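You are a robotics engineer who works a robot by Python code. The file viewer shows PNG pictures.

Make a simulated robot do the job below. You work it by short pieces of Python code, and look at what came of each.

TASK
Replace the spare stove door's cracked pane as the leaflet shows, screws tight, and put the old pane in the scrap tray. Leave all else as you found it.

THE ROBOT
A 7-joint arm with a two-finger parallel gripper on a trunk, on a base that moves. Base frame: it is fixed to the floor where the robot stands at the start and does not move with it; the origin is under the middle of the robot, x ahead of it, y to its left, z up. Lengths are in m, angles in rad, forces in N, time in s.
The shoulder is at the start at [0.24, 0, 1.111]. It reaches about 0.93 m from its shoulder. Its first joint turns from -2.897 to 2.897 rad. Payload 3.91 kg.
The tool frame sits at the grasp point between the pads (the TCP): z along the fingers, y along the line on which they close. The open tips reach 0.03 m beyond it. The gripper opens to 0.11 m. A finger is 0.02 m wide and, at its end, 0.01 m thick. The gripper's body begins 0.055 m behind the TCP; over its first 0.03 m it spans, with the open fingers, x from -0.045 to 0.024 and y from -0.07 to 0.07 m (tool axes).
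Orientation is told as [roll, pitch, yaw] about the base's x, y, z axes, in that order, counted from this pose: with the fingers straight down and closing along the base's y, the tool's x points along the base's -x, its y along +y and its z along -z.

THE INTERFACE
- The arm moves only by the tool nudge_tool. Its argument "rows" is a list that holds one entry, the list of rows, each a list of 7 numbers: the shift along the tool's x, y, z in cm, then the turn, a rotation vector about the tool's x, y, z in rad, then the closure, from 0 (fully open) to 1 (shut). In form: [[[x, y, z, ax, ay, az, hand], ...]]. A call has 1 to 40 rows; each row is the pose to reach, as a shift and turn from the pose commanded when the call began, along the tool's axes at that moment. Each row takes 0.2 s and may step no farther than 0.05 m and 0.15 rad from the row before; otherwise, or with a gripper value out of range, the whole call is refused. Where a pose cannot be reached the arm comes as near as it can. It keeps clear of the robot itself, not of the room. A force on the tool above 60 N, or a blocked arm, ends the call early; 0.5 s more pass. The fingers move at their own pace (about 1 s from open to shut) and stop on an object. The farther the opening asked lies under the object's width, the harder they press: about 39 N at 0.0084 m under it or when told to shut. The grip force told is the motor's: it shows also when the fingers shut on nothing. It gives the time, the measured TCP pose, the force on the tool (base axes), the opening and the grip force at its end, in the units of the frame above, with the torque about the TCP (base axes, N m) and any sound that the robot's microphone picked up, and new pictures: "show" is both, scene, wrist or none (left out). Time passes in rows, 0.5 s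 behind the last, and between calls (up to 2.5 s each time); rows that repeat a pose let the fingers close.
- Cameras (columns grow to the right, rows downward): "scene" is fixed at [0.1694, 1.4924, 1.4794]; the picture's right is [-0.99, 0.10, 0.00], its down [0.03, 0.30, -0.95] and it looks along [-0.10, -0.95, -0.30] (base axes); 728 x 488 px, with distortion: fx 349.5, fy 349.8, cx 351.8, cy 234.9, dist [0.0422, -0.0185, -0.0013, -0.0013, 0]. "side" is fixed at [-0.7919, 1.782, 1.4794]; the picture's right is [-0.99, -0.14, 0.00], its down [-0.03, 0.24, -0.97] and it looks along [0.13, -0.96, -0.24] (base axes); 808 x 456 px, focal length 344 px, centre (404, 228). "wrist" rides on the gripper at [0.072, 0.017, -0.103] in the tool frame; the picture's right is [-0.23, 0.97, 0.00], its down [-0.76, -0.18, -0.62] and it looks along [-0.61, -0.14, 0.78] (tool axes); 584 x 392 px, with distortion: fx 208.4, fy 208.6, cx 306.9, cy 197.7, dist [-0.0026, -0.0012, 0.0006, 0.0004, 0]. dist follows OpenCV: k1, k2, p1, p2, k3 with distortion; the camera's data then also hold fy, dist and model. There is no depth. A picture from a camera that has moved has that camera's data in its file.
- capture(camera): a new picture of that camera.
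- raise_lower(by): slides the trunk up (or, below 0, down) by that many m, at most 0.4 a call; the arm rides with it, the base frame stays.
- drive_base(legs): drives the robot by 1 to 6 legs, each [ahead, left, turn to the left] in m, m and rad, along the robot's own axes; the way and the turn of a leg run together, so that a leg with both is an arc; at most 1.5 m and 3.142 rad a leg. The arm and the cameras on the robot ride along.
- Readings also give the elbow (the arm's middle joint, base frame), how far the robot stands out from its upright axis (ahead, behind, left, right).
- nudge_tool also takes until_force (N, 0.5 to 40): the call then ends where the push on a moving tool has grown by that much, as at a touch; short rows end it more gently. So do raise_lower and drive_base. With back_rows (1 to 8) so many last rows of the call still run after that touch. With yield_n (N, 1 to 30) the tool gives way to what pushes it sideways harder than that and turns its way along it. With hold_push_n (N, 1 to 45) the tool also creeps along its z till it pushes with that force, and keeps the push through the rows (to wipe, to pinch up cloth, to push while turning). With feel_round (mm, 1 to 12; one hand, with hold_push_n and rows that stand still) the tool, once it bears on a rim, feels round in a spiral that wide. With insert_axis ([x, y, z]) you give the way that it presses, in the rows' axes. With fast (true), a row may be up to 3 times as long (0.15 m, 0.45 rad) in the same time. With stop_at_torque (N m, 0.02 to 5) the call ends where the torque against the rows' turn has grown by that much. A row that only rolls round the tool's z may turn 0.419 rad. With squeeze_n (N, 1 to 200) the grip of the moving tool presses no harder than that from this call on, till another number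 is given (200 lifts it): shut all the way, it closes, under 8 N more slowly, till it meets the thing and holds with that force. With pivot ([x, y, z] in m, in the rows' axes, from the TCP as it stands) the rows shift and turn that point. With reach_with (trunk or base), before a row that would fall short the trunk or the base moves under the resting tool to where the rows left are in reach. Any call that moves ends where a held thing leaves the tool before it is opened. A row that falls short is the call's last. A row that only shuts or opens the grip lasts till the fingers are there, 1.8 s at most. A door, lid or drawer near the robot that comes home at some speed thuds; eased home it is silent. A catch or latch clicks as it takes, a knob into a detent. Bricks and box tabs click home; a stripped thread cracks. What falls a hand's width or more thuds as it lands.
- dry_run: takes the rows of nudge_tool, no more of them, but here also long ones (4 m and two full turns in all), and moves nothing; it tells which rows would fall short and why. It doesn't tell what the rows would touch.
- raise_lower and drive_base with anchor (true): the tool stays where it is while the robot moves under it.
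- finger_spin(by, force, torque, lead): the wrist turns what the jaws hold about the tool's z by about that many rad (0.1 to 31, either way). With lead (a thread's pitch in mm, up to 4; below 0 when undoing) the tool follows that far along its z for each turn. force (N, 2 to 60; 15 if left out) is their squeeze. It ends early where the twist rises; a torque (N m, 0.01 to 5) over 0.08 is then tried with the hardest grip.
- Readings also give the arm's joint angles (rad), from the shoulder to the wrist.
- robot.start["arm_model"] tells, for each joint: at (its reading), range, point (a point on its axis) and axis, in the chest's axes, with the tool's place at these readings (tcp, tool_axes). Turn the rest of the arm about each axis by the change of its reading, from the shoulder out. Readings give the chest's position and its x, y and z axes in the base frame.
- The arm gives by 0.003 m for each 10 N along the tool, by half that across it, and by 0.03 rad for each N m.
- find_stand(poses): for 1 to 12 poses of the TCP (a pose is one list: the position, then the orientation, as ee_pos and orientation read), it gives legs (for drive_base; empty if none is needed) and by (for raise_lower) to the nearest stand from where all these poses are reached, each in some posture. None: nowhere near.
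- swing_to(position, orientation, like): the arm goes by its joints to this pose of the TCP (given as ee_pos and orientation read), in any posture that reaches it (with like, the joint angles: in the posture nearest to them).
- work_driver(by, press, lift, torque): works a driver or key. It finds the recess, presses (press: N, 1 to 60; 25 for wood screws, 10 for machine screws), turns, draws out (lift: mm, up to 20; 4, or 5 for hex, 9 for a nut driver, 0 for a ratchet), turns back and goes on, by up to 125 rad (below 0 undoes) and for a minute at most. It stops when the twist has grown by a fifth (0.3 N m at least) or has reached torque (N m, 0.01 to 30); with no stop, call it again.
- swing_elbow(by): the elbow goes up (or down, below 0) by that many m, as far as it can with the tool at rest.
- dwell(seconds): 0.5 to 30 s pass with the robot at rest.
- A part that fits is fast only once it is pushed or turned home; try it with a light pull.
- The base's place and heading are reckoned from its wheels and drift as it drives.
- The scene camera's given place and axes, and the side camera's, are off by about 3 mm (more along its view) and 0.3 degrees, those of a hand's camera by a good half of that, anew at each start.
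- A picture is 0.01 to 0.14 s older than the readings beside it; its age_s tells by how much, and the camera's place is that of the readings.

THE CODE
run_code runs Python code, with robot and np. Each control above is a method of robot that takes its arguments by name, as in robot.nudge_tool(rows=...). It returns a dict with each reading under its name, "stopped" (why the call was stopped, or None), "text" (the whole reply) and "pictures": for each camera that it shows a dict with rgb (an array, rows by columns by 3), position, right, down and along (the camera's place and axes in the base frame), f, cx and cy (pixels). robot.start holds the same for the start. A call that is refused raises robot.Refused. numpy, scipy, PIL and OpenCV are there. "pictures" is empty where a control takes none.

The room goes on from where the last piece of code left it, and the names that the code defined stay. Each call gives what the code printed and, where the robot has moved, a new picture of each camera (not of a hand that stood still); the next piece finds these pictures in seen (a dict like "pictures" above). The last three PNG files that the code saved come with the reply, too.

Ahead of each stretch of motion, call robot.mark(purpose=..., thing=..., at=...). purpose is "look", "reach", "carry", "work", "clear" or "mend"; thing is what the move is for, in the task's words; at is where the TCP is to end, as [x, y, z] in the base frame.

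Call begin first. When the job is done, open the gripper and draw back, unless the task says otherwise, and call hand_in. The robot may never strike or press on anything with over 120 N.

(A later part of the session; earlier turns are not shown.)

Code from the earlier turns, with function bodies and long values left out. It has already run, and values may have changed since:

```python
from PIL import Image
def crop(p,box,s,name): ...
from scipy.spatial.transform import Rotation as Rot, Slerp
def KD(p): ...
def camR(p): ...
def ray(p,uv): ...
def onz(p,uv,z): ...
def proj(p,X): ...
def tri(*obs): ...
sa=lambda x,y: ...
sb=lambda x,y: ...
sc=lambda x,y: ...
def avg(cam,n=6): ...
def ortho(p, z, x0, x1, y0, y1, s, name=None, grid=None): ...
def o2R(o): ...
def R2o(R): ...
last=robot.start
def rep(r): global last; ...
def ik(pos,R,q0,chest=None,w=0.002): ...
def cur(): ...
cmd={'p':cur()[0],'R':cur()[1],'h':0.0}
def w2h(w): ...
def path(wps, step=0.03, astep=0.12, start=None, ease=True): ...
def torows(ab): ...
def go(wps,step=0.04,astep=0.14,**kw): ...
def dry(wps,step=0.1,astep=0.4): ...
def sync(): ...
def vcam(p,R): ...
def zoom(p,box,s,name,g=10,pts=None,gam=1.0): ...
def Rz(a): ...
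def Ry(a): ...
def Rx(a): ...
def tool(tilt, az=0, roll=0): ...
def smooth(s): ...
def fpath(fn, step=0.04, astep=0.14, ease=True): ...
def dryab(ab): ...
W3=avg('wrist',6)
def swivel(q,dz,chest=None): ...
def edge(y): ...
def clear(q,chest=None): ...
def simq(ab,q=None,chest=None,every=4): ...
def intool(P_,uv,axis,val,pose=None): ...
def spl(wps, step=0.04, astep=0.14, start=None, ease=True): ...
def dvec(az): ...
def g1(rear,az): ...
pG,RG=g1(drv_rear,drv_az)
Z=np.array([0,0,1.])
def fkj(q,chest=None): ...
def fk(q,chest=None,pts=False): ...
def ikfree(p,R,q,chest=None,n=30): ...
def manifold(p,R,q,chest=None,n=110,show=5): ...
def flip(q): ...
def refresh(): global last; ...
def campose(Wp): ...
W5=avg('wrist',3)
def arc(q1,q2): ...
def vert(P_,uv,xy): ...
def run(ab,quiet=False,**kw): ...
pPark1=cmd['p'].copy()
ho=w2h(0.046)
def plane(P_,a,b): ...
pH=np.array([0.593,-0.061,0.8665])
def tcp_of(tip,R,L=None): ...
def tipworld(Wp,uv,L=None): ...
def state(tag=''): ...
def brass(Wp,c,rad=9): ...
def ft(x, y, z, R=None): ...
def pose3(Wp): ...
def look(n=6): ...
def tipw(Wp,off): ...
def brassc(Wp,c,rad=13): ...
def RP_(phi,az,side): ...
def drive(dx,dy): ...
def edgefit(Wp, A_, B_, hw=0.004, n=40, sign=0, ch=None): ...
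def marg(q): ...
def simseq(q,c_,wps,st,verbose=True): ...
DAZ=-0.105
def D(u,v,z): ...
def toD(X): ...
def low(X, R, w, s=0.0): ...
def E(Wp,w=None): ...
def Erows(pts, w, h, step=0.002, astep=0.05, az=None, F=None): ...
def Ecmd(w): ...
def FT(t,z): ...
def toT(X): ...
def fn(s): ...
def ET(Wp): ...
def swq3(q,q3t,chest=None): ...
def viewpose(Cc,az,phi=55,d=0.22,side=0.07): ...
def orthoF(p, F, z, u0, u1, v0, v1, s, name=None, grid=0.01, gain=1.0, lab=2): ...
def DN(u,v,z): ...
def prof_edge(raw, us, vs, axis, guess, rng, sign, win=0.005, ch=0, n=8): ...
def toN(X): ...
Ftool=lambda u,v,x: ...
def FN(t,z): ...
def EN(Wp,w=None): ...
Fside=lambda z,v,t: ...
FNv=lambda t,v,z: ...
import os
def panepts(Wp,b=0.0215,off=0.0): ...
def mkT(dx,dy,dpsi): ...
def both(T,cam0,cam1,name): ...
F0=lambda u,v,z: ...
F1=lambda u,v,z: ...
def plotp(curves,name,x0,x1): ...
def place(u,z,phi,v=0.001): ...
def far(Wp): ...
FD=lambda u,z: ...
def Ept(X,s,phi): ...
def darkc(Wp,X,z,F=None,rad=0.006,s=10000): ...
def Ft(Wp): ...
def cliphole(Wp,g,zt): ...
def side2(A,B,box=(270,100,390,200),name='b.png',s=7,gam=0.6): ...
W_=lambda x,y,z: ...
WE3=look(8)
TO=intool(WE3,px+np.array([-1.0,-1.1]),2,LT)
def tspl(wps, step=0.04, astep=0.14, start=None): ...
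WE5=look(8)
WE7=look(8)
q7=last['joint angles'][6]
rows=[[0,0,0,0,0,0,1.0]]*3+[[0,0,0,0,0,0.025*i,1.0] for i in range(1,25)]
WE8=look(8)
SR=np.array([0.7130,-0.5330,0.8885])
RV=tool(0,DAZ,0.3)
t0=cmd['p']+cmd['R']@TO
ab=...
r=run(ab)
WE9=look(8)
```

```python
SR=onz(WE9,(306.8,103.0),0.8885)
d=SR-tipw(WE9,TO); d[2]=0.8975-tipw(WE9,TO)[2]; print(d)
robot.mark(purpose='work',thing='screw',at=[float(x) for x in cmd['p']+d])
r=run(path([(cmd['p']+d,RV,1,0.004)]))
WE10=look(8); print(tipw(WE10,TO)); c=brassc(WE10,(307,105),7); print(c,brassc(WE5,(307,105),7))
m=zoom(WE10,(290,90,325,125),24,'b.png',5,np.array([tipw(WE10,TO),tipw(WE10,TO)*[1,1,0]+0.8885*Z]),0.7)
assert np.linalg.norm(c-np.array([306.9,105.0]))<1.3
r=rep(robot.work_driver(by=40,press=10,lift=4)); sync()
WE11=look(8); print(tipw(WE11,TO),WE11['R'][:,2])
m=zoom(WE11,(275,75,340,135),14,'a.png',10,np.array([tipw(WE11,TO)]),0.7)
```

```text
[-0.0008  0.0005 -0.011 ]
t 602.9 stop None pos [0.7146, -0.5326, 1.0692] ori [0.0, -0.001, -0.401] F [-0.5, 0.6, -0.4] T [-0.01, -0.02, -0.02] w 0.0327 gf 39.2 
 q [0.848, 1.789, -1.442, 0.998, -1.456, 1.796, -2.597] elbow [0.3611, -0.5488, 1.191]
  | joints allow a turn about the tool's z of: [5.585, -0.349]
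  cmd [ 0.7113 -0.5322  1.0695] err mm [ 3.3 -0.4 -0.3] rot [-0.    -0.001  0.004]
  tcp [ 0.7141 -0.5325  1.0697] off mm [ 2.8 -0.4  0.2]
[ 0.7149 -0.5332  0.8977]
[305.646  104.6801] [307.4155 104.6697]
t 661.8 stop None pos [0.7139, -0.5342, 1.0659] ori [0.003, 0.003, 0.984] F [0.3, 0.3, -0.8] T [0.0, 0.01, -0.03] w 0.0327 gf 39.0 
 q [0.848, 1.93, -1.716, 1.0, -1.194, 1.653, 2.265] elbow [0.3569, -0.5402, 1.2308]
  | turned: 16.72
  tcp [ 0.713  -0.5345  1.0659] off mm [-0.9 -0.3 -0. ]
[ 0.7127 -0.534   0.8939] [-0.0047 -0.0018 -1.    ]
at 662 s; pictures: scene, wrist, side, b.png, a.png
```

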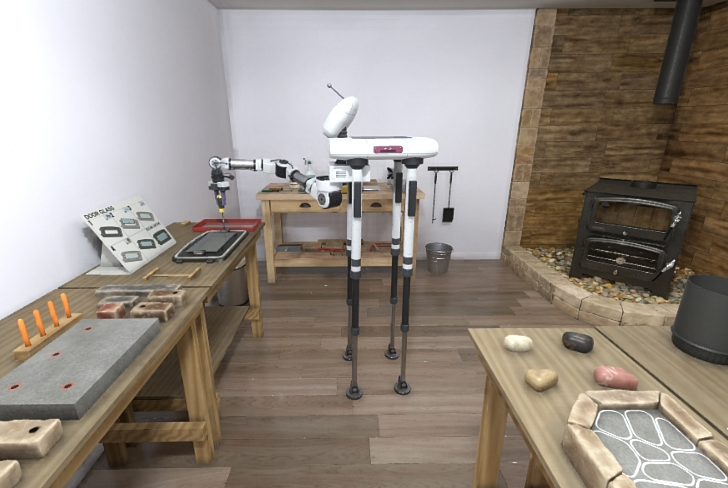

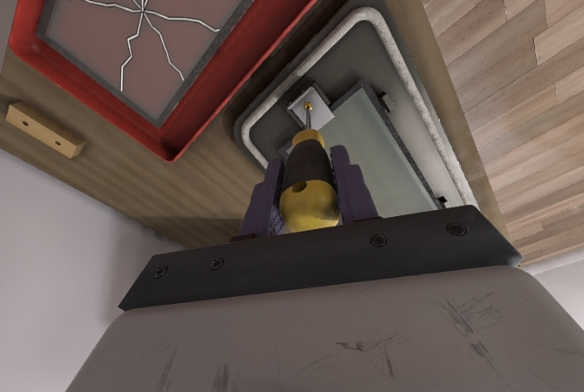

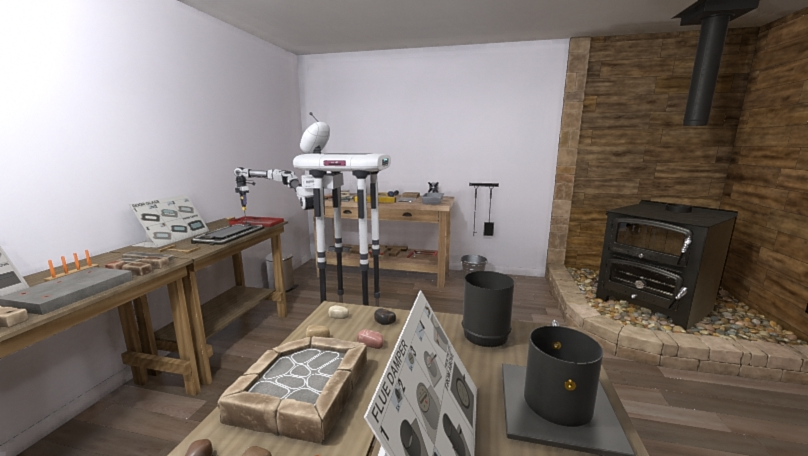

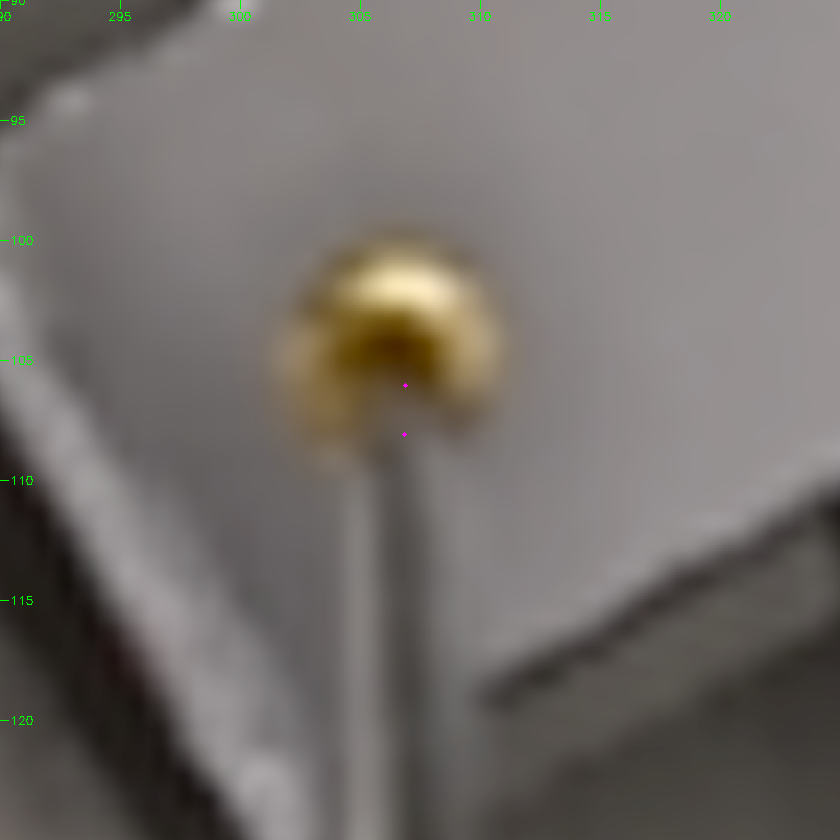

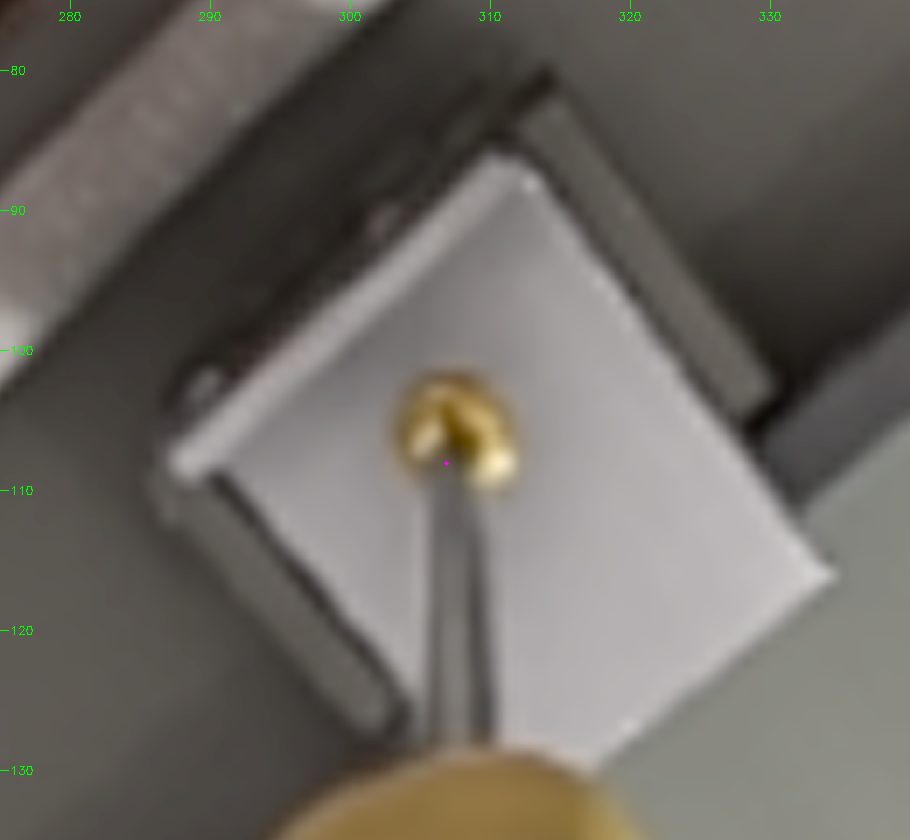

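```python
r=rep(robot.work_driver(by=40,press=10,lift=4)); sync()
WE12=look(8); print(tipw(WE12,TO),WE12['R'][:,2])
m=zoom(WE12,(275,75,340,135),14,'a.png',10,np.array([tipw(WE12,TO)]),0.7)
```

```text
t 688.1 stop the twist has grown pos [0.7114, -0.5342, 1.0599] ori [0.0, 0.002, 1.206] F [0.2, 0.1, 0.2] T [0.01, 0.03, 0.02] w 0.0327 gf 38.7 
 q [0.86, 1.92, -1.703, 1.023, -1.206, 1.642, 2.054] elbow [0.3536, -0.5415, 1.2269]
  | turned: 9.285
  | stopped: the twist has grown
  tcp [ 0.712  -0.5331  1.0607] off mm [0.6 1.1 0.8]
[ 0.7124 -0.5324  0.8887] [ 0.0006 -0.0012 -1.    ]
at 688 s; pictures: scene, wrist, side, a.png
```

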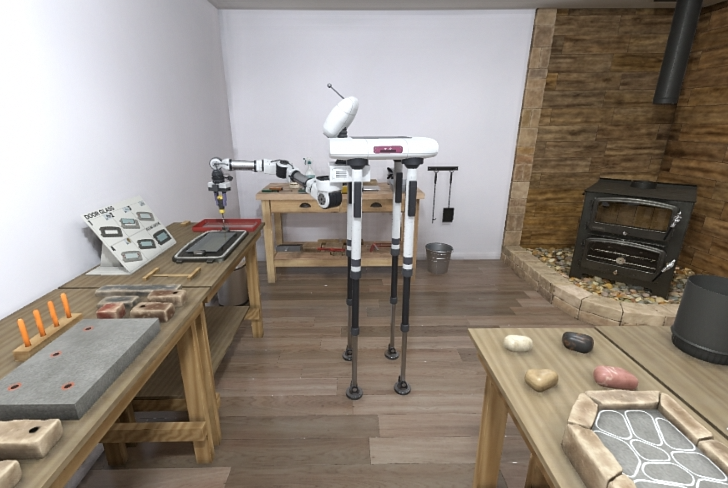

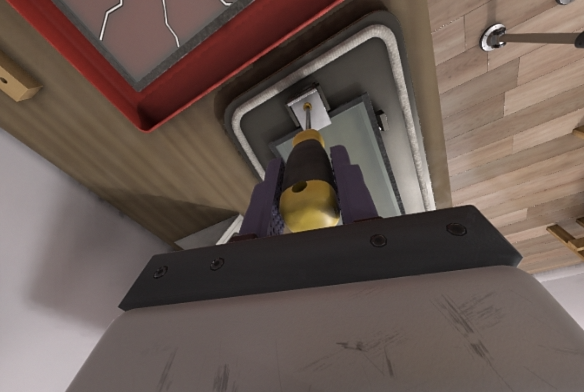

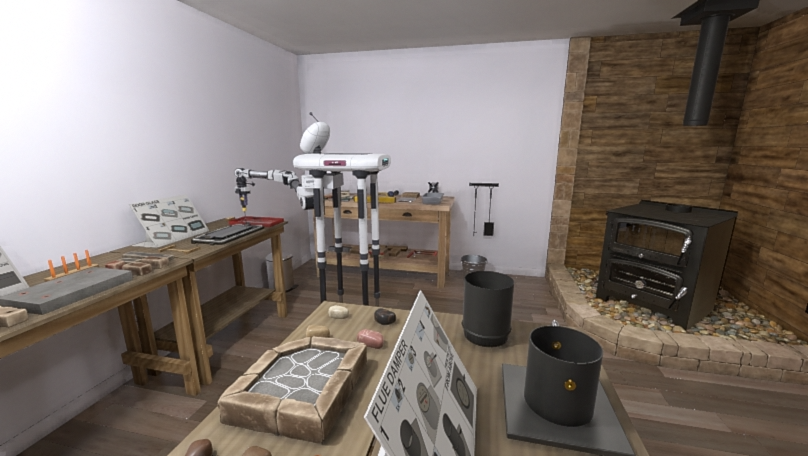

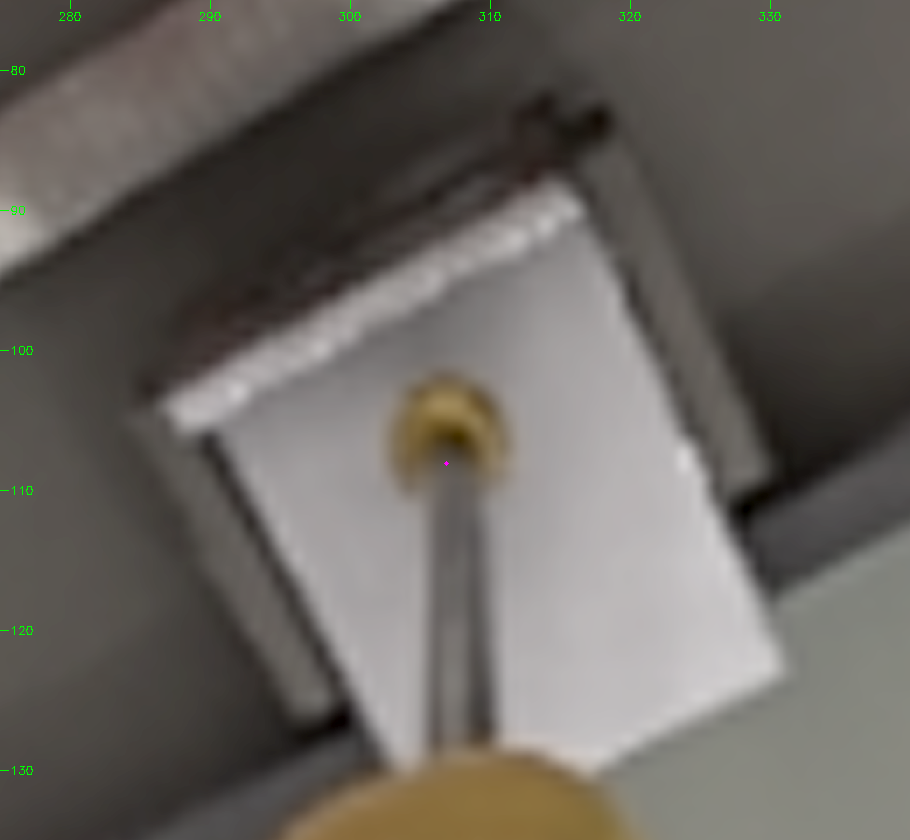

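```python
q7=last['joint angles'][6]
rows=[[0,0,0,0,0,0,1.0]]*2+[[0,0,0,0,0,0.025*i,1.0] for i in range(1,25)]
r=rep(robot.nudge_tool(rows=[rows],hold_push_n=12,stop_at_torque=0.35)); sync()
print('turned',last['joint angles'][6]-q7)
WE13=look(8); print(tipw(WE13,TO),WE13['R'][:,2])
side2(WE3,WE13,(240,90,380,250),s=6,gam=0.6)
print(pG,Rot.from_matrix(RG@tool(np.radians(58),-0.04,np.pi).T).as_rotvec(),pPark1,pH)
```

```text
t 690.0 stop stopped in row 7: the torque grew by the amount asked; the commanded pose is now the measured one pos [0.7145, -0.5323, 1.0604] ori [0.002, 0.007, 1.135] F [-0.6, 0.5, 1.0] T [0.13, 0.07, 0.05] w 0.0327 gf 38.7 
 q [0.85, 1.922, -1.716, 1.011, -1.203, 1.646, 2.122] elbow [0.3542, -0.5406, 1.227]
  | joints allow a turn about the tool's z of: [0.873, -5.061]
  | stopped in row 7: the torque grew by the amount asked; the commanded pose is now the measured one
turned 0.06800000000000006
  tcp [ 0.7135 -0.5325  1.0602] off mm [-1.  -0.2 -0.2]
[ 0.7129 -0.5326  0.8882] [-0.0058 -0.0053 -1.    ]
[ 0.9385 -0.5033  0.8774] [0. 0. 0.] [ 0.5885 -0.0602  0.877 ] [ 0.593  -0.061   0.8665]
at 690 s; pictures: scene, wrist, side, b.png
```

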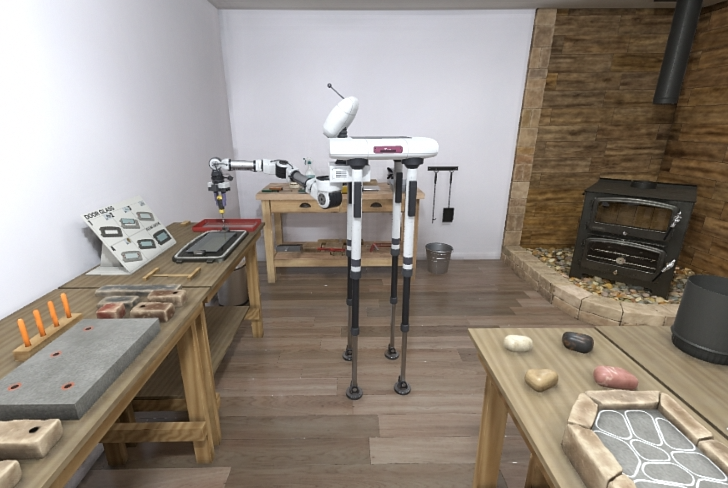

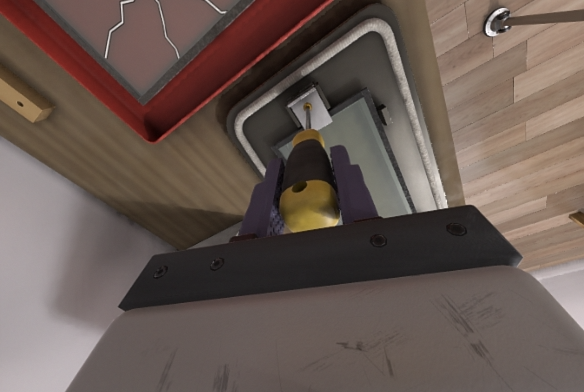

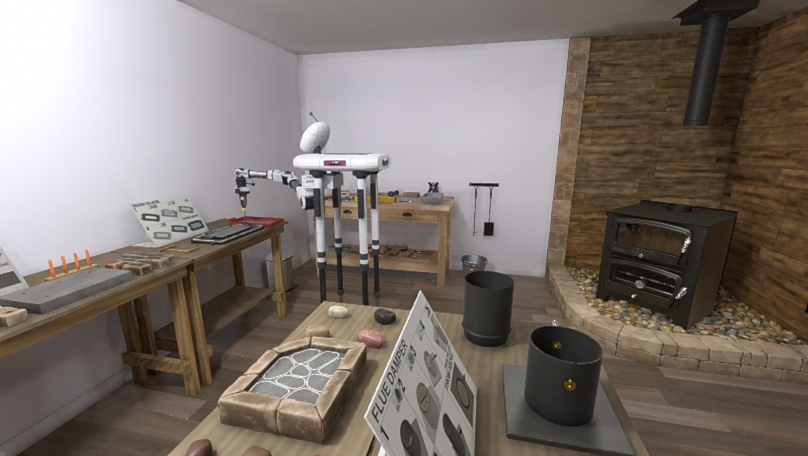

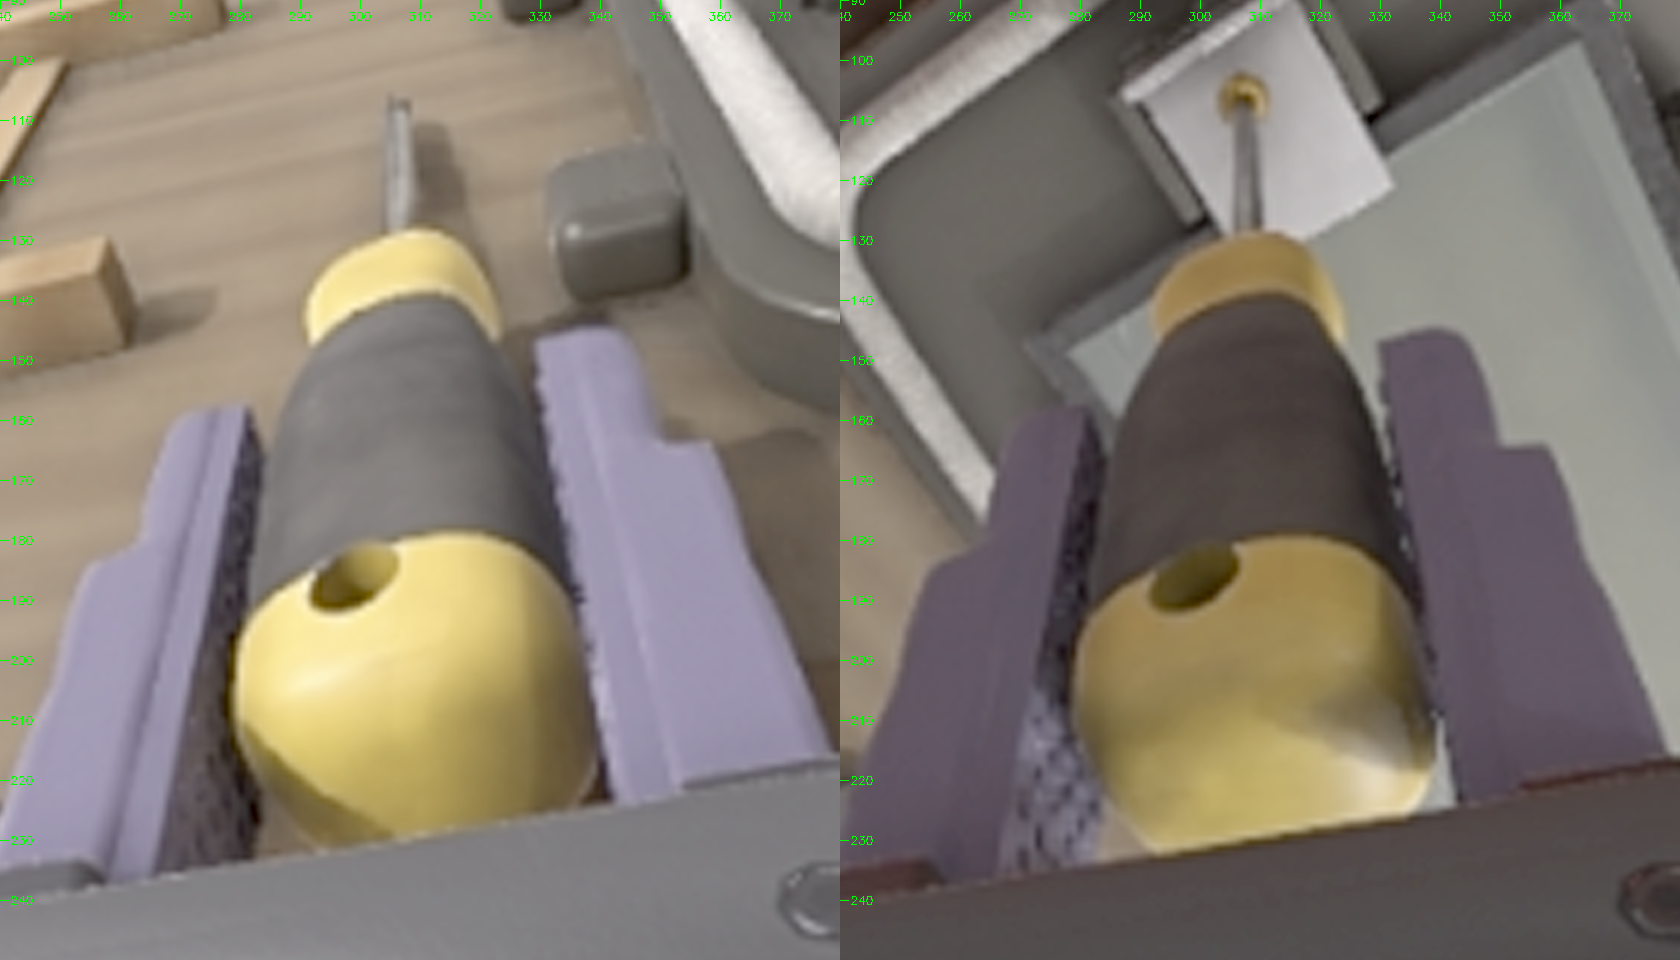

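```python
ims=[]
for Wp in (W3,WE9,WE11):
    orthoF(Wp,W_,0.853,0.8,1.16,-0.86,-0.36,1700,'t.png',grid=0.02,gain=1.3); ims.append(np.array(Image.open('t.png')))
orthoF(W3,W_,0.866,0.8,1.16,-0.86,-0.36,1700,'t.png',grid=0.02,gain=1.3); ims.append(np.array(Image.open('t.png'))); os.remove('t.png')
Image.fromarray(np.vstack([np.hstack(ims[:2]),np.hstack(ims[3:1:-1])])).save('a.png')
t0=cmd['p']+cmd['R']@TO
RG2=tool(np.radians(61),-0.06,np.pi); tipH=np.array([1.115,-0.52,0.86])
ab=path([(cmd['p']+0.012*Z,cmd['R'],1,0.004)])
ab+=tspl([(t0+np.array([0.006,0,0.04]),cmd['R'],1),((0.93,-0.525,0.935),tool(0.65,-0.06,np.pi+0.5),1),(tipH+0.03*Z,RG2,1)],start=ab[-1])
ab2=path([(np.array([0.943,-0.51,0.877]),RG2,1)],start=ab[-1])
simq(ab+ab2,every=4); dryab(ab+ab2)
```

```text
0 [ 0.84  1.93 -1.71  1.   -1.2   1.65  2.12] 0.0 elbow [ 0.356 -0.537  1.229] clr 0.325
4 [ 0.81  1.97 -1.7   0.95 -1.21  1.68  2.01] 0.0 elbow [ 0.36  -0.525  1.244] clr 0.348
8 [ 0.9   1.99 -1.65  1.2  -1.36  1.44  1.69] 0.0 elbow [ 0.337 -0.544  1.251] clr 0.351
12 [ 0.94  1.92 -1.62  1.27 -1.5   1.18  1.25] 0.0 elbow [ 0.332 -0.56   1.23 ] clr 0.323
16 [ 0.88  1.78 -1.64  1.16 -1.66  0.87  0.78] 0.0 elbow [ 0.356 -0.556  1.183] clr 0.264
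20 [ 0.58  1.55 -1.66  0.65 -1.71  0.44  0.23] 0.0 elbow [ 0.426 -0.478  1.097] clr 0.144
24 [ 0.65  1.44 -1.75  0.76 -1.97  0.32  0.49] 0.0 elbow [ 0.411 -0.496  1.054] clr 0.046
min clr 0.046
25 rows: every row is in reach
at 690 s; pictures: scene, wrist, side, a.png
```

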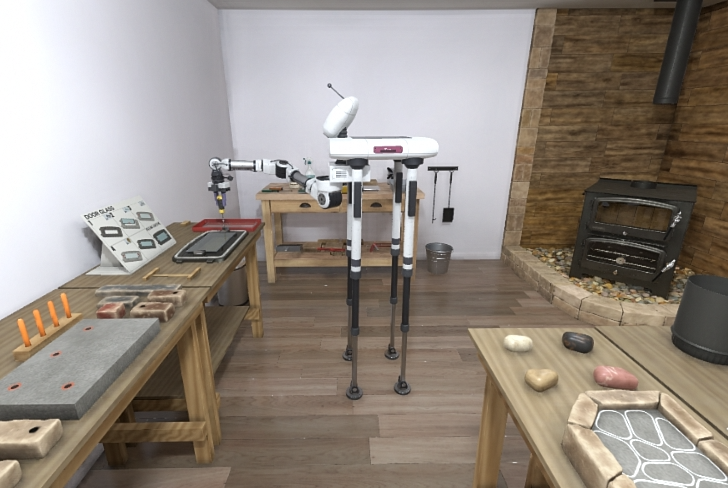

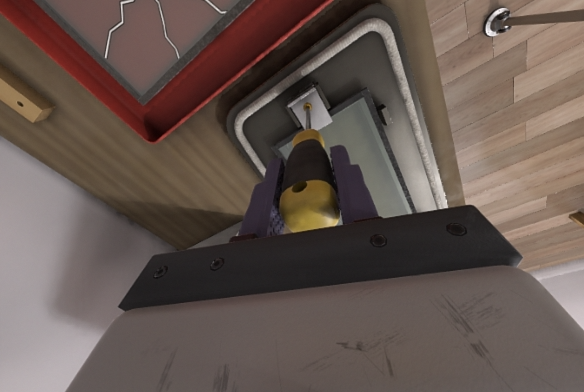

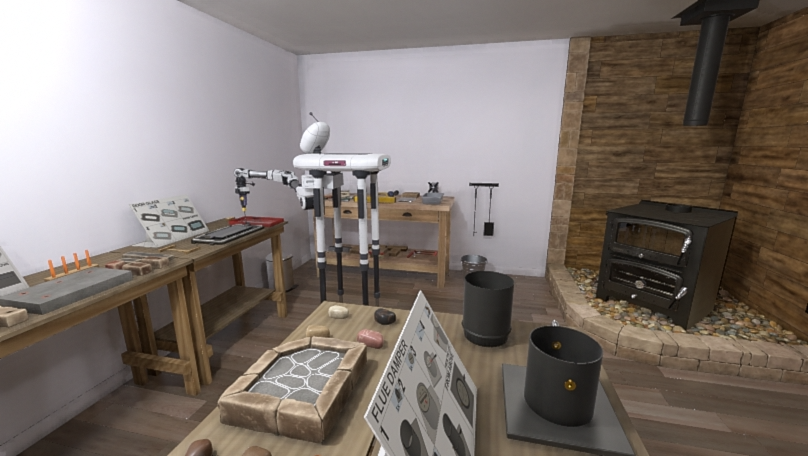

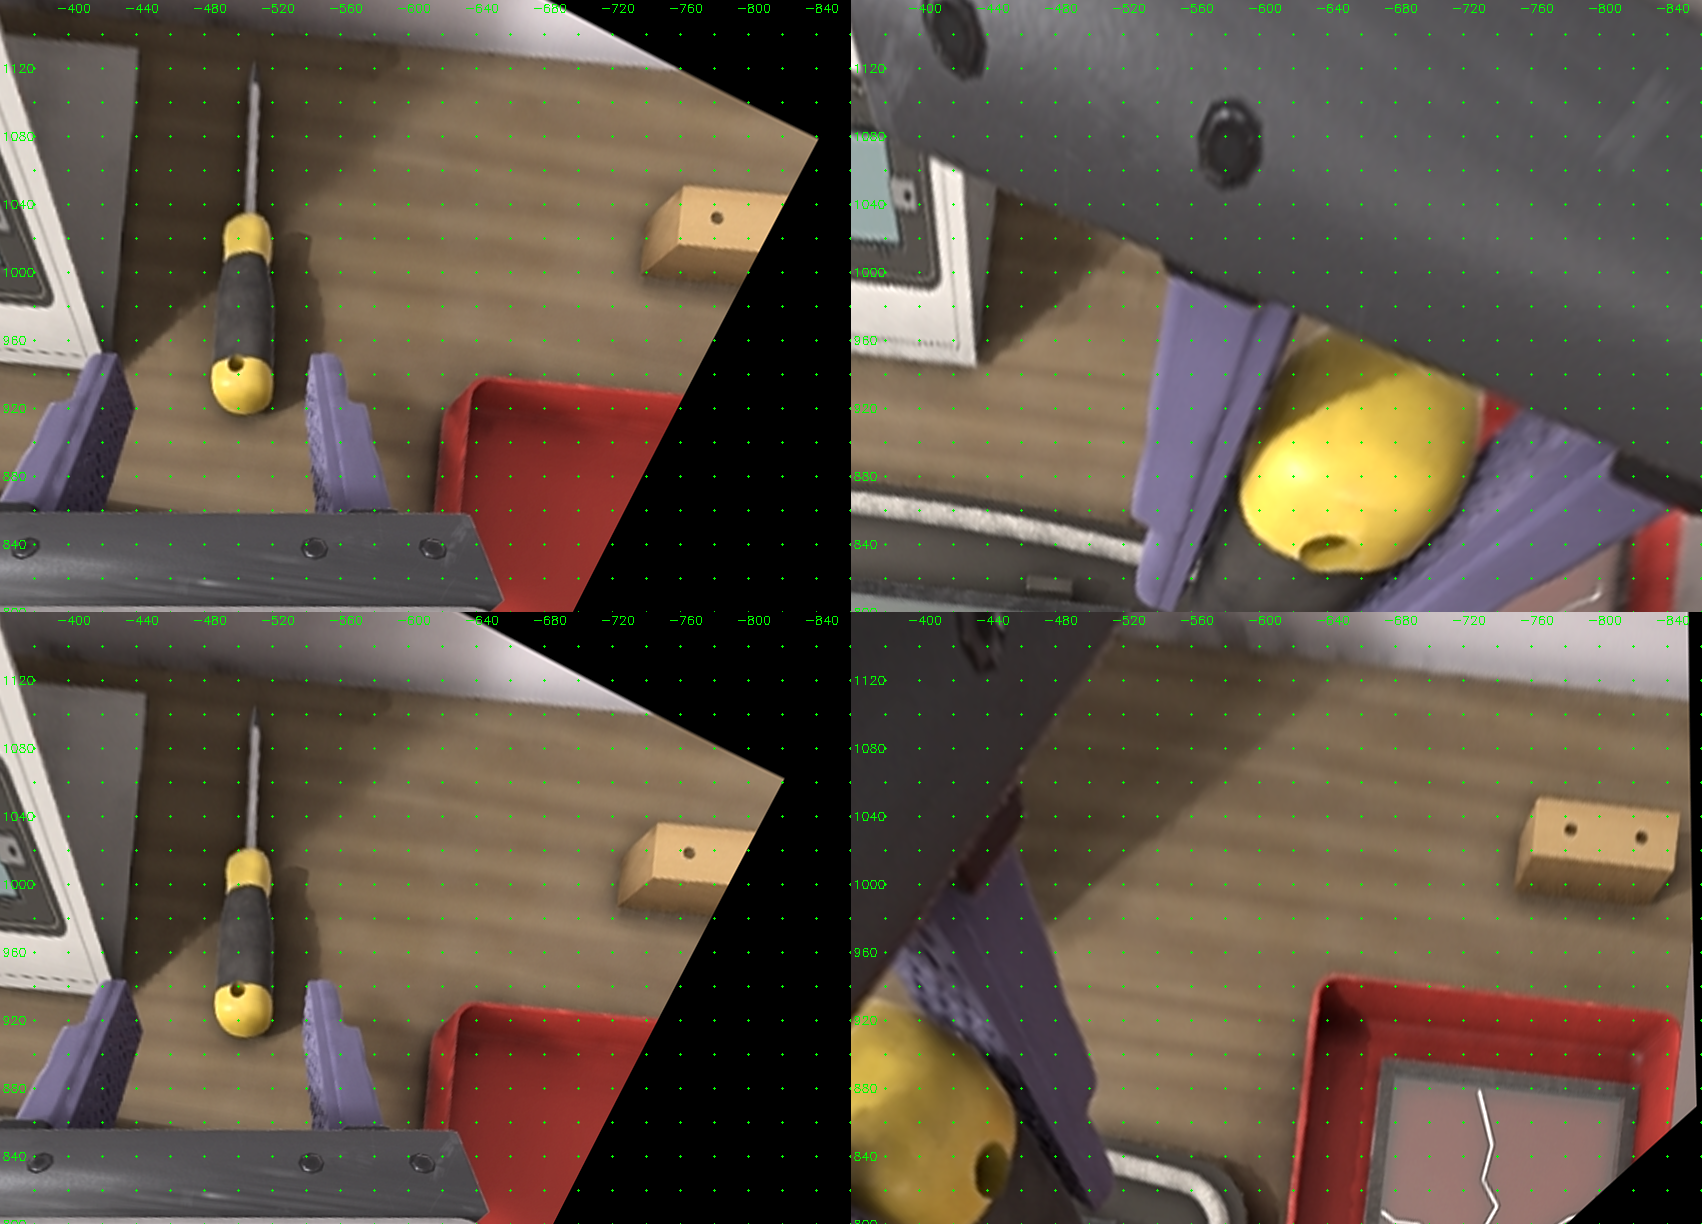

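```python
TO=np.array([-0.001,0.0005,0.177])
t0=cmd['p']+cmd['R']@TO
RG2=tool(np.radians(61),-0.05,np.pi); tipH=np.array([1.108,-0.5215,0.855])
ab=path([(cmd['p']+0.012*Z,cmd['R'],1,0.004)])
ab+=tspl([(t0+np.array([0.006,0,0.042]),cmd['R'],1),((0.93,-0.525,0.93),tool(0.65,-0.06,np.pi+0.5),1),(tipH+np.array([-0.012,0,0.035]),RG2,1),(tipH+0.008*Z,RG2,1)],start=ab[-1],step=0.03)
# clearance of body and camera from the leaflet
mn=9
for p,R,h in ab:
    for X in [(0.024,-0.07,-0.055),(0.024,0.07,-0.055),(-0.045,-0.07,-0.055),(-0.045,0.07,-0.055),(0.1,0.017,-0.103)]:
        Xw=p+R@np.array(X)
        if Xw[1]>-0.445: mn=min(mn,0.945+0.62*(Xw[2]-0.855)-Xw[0])
print(mn); assert mn>0.03
dryab(ab)
robot.mark(purpose='carry',thing='screwdriver',at=[0.933,-0.513,0.8775])
r=run(ab)
WF1=look(8); print(tipw(WF1,TO))
```

```text
0.10827500822673364
23 rows: every row is in reach
t 694.9 stop None pos [0.953, -0.5131, 0.9482] ori [0.002, 1.067, 3.096] F [0.9, 0.8, -0.7] T [-0.01, 0.03, -0.01] w 0.0327 gf 38.9 
 q [0.646, 1.51, -1.655, 0.757, -1.831, 0.421, 0.318] elbow [0.4154, -0.4987, 1.0838]
  | joints allow a turn about the tool's z of: [2.967, -3.316]
  cmd [ 0.9539 -0.5133  0.9497] err mm [-0.9  0.2 -1.5] rot [-0.001 -0.002  0.003]
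  tcp [ 0.9532 -0.5134  0.9483] off mm [-0.6 -0.1 -1.4]
[ 1.1075 -0.5215  0.8617]
at 695 s; pictures: scene, wrist, side
```

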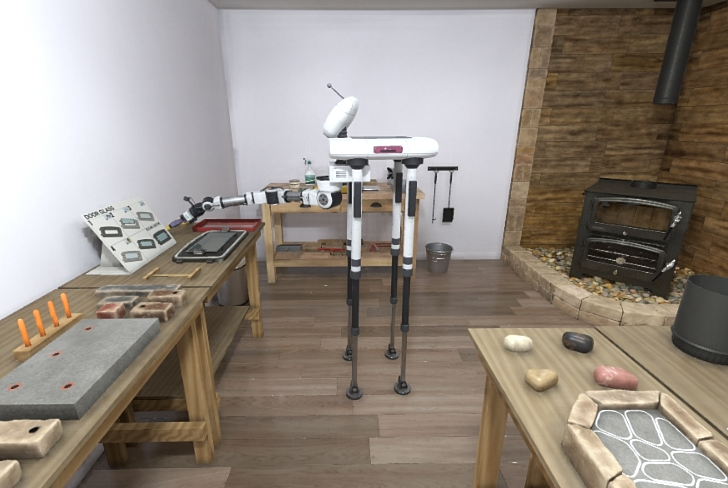

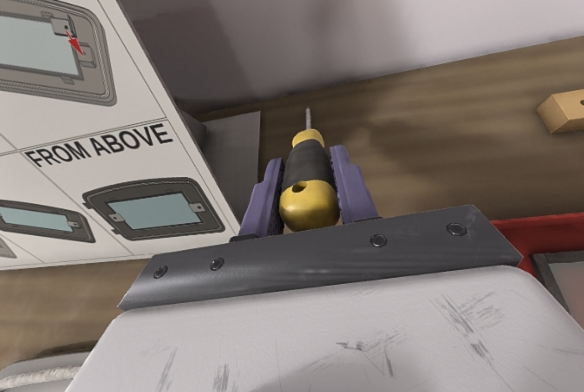

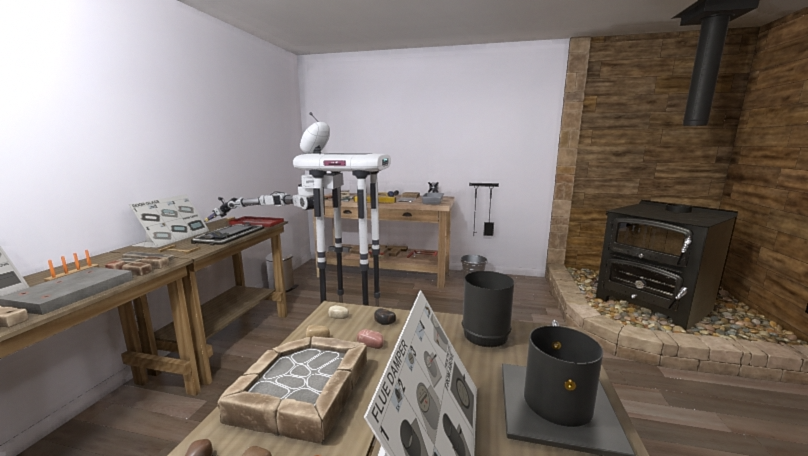

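```python
dH=dvec(-0.05); tip0=cmd['p']+cmd['R']@TO; tip0[2]=0.855
ab=path([(tip0-RG2@TO,RG2,1,0.004)])
a0=np.arcsin((ab[-1][0][2]-0.855)/0.177); a1=np.arcsin((0.879-0.855)/0.177)
for a in np.linspace(a0,a1,14)[1:]: ab.append((tip0-0.177*np.cos(a)*dH+0.177*np.sin(a)*Z+0.0005*dvec(-0.05+np.pi/2),RG2,1))
print(ab[1][0],ab[2][0],ab[-1][0]); simq(ab,every=0); dryab(ab)
r=run(ab,until_force=7,squeeze_n=12)
WF2=look(8)
S2=avg('scene',8); m=zoom(S2,(150,185,270,265),11,'b.png',10,None,0.8)
side2(W5,WF2,(220,10,400,250),'a.png',s=4,gam=0.7)
```

```text
[ 0.9539 -0.5133  0.9417] [ 0.9515 -0.5132  0.9372] [ 0.9329 -0.5122  0.879 ]
14 [ 0.7   1.42 -1.71  0.85 -2.05  0.35  0.52] 0.0 elbow [ 0.4   -0.512  1.051] clr 0.048
min clr 0.048
15 rows: every row is in reach
t 698.9 stop None pos [0.9319, -0.5141, 0.8775] ori [0.0, 1.067, 3.096] F [-0.1, -1.2, 0.8] T [-0.01, -0.12, 0.02] w 0.0317 gf 11.2 
 q [0.705, 1.421, -1.707, 0.85, -2.054, 0.344, 0.518] elbow [0.3992, -0.511, 1.05]
  | joints allow a turn about the tool's z of: [3.316, -5.061]
  cmd [ 0.9329 -0.5122  0.879 ] err mm [-1.  -1.9 -1.5] rot [-0.    -0.002  0.004]
  tcp [ 0.9316 -0.5132  0.8781] off mm [-1.3 -1.  -0.9]
at 699 s; pictures: scene, wrist, side, b.png, a.png
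```

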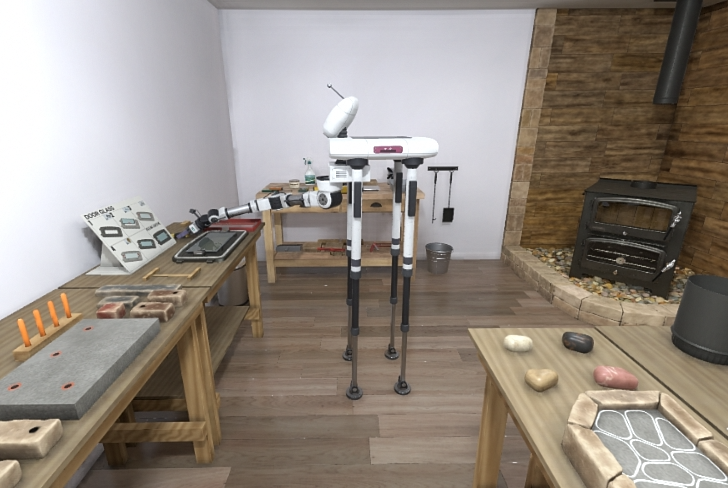

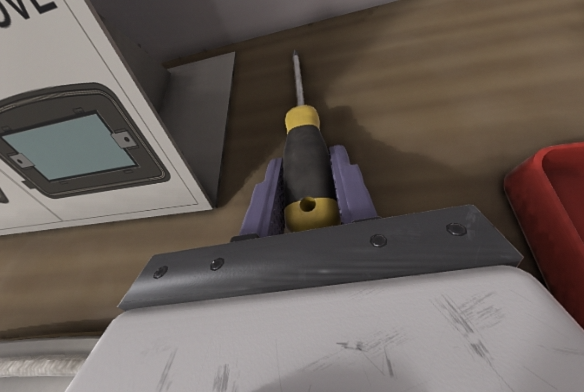

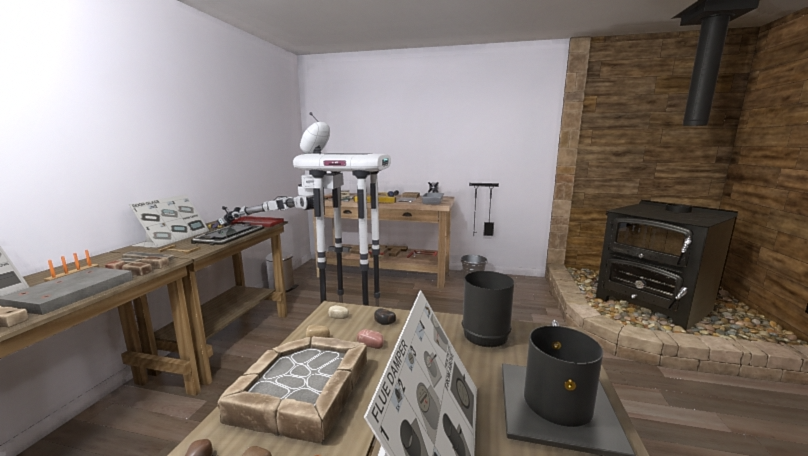

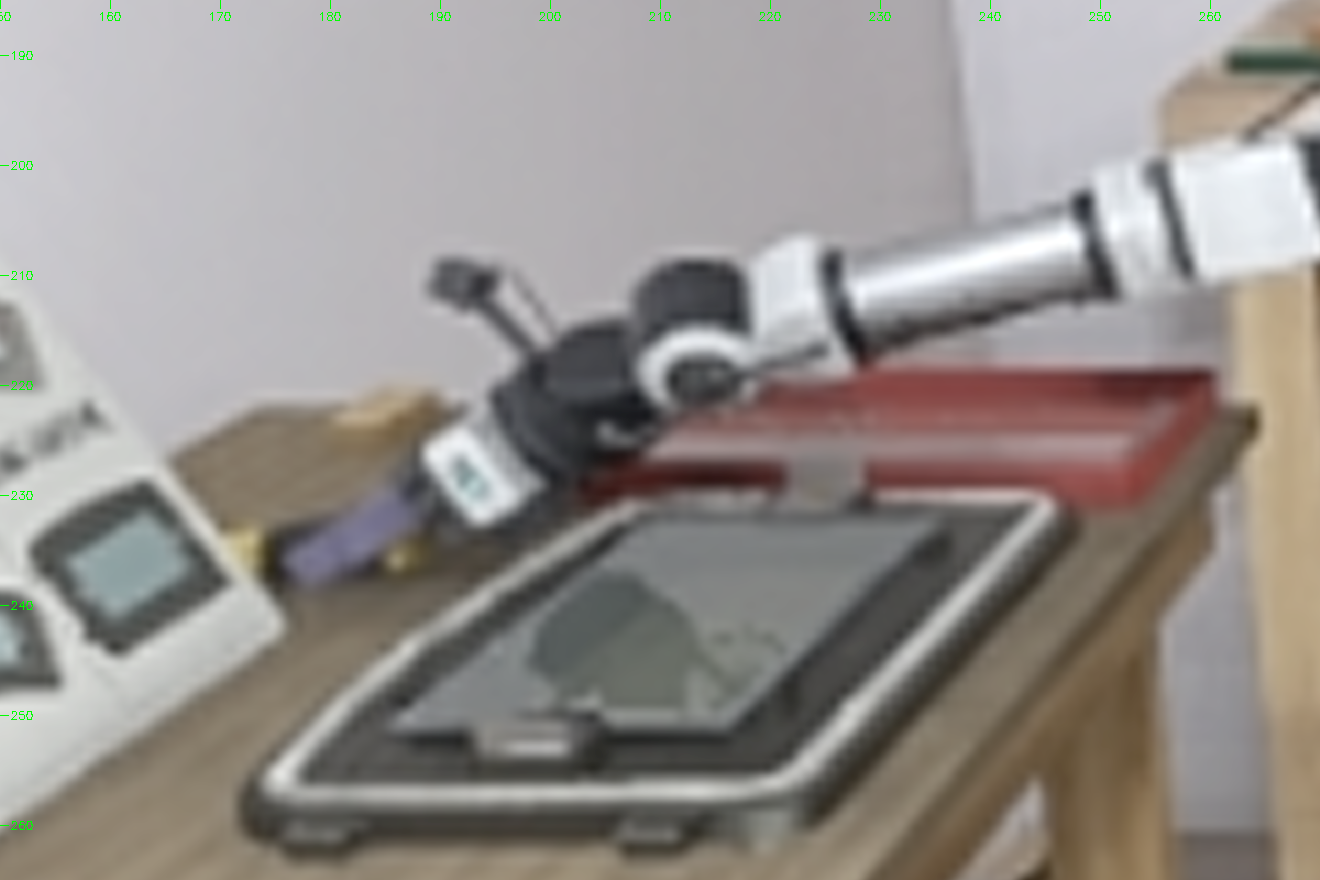

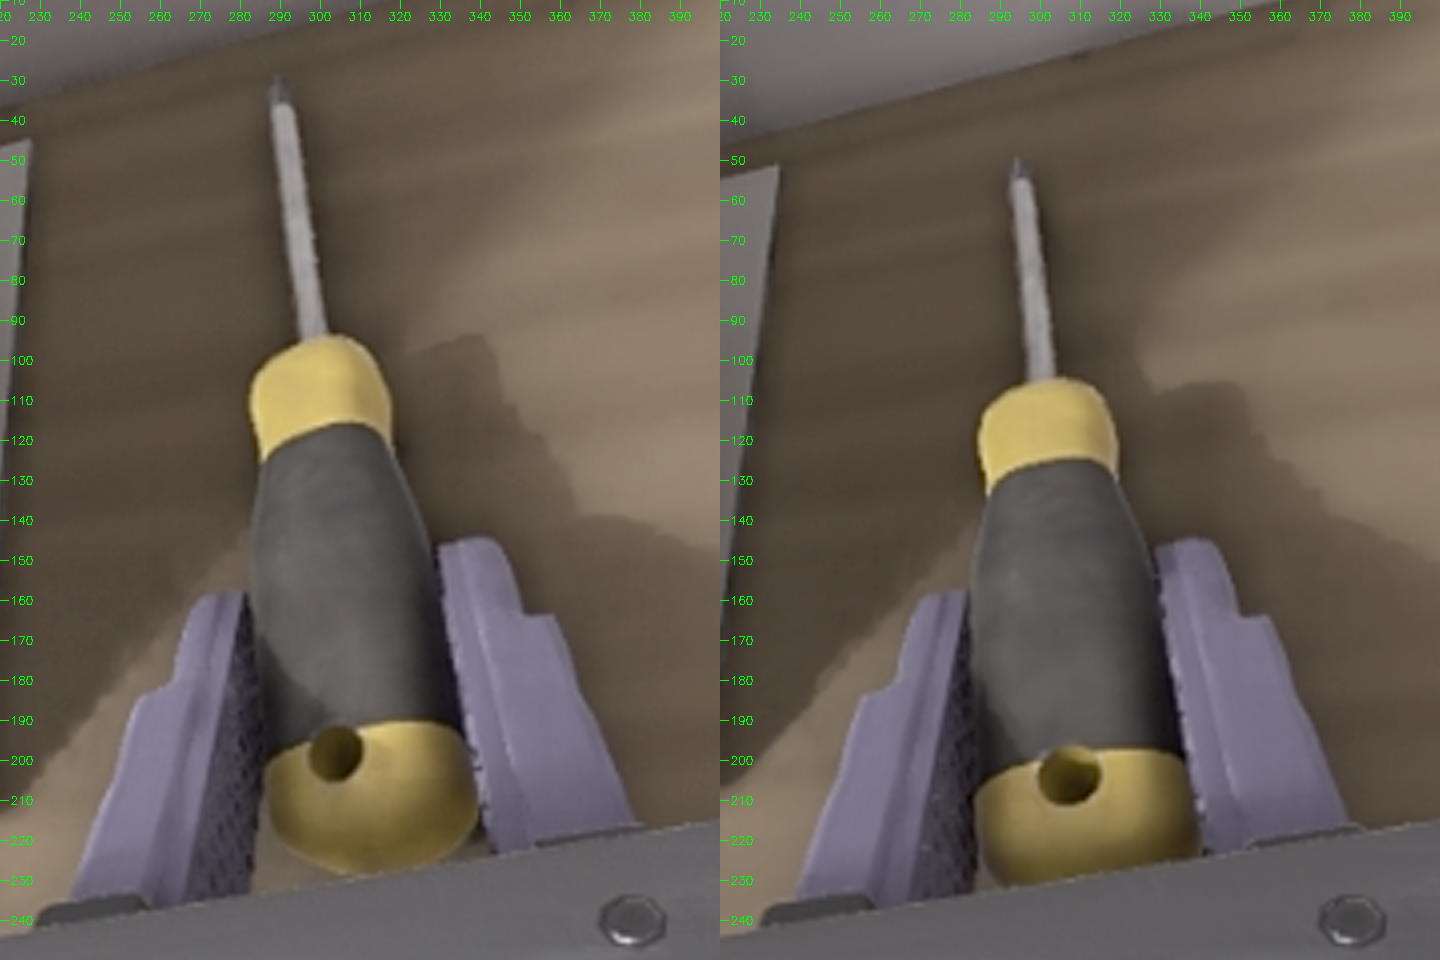

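```python
p1=cmd['p']-0.0015*Z
robot.mark(purpose='clear',thing='screwdriver',at=[float(x) for x in p1])
r=run([(p1,RG2,1),(p1,RG2,w2h(0.0355)),(p1,RG2,ho)])
WF3=look(8)
side2(W5,WF3,(220,10,400,250),'a.png',s=4,gam=0.7)
orthoF(WF3,W_,0.866,0.86,1.16,-0.62,-0.4,3000,'b.png',grid=0.02,gain=1.5,lab=1);
```

```text
t 699.9 stop None pos [0.9314, -0.5127, 0.8768] ori [0.004, 1.067, 3.095] F [0.2, 0.2, 0.4] T [0.01, 0.02, 0.02] w 0.0456 gf 0.1 
 q [0.709, 1.415, -1.705, 0.855, -2.077, 0.342, 0.536] elbow [0.399, -0.5135, 1.0461]
  | mean force: [-0.33, -0.25, 0.19]
  | joints allow a turn about the tool's z of: [3.316, -5.061]
  cmd [ 0.9329 -0.5122  0.8775] err mm [-1.5 -0.5 -0.7] rot [-0.002 -0.002 -0.   ]
  tcp [ 0.9312 -0.5124  0.8764] off mm [-1.7 -0.2 -1.1]
at 700 s; pictures: scene, wrist, side, a.png, b.png
```

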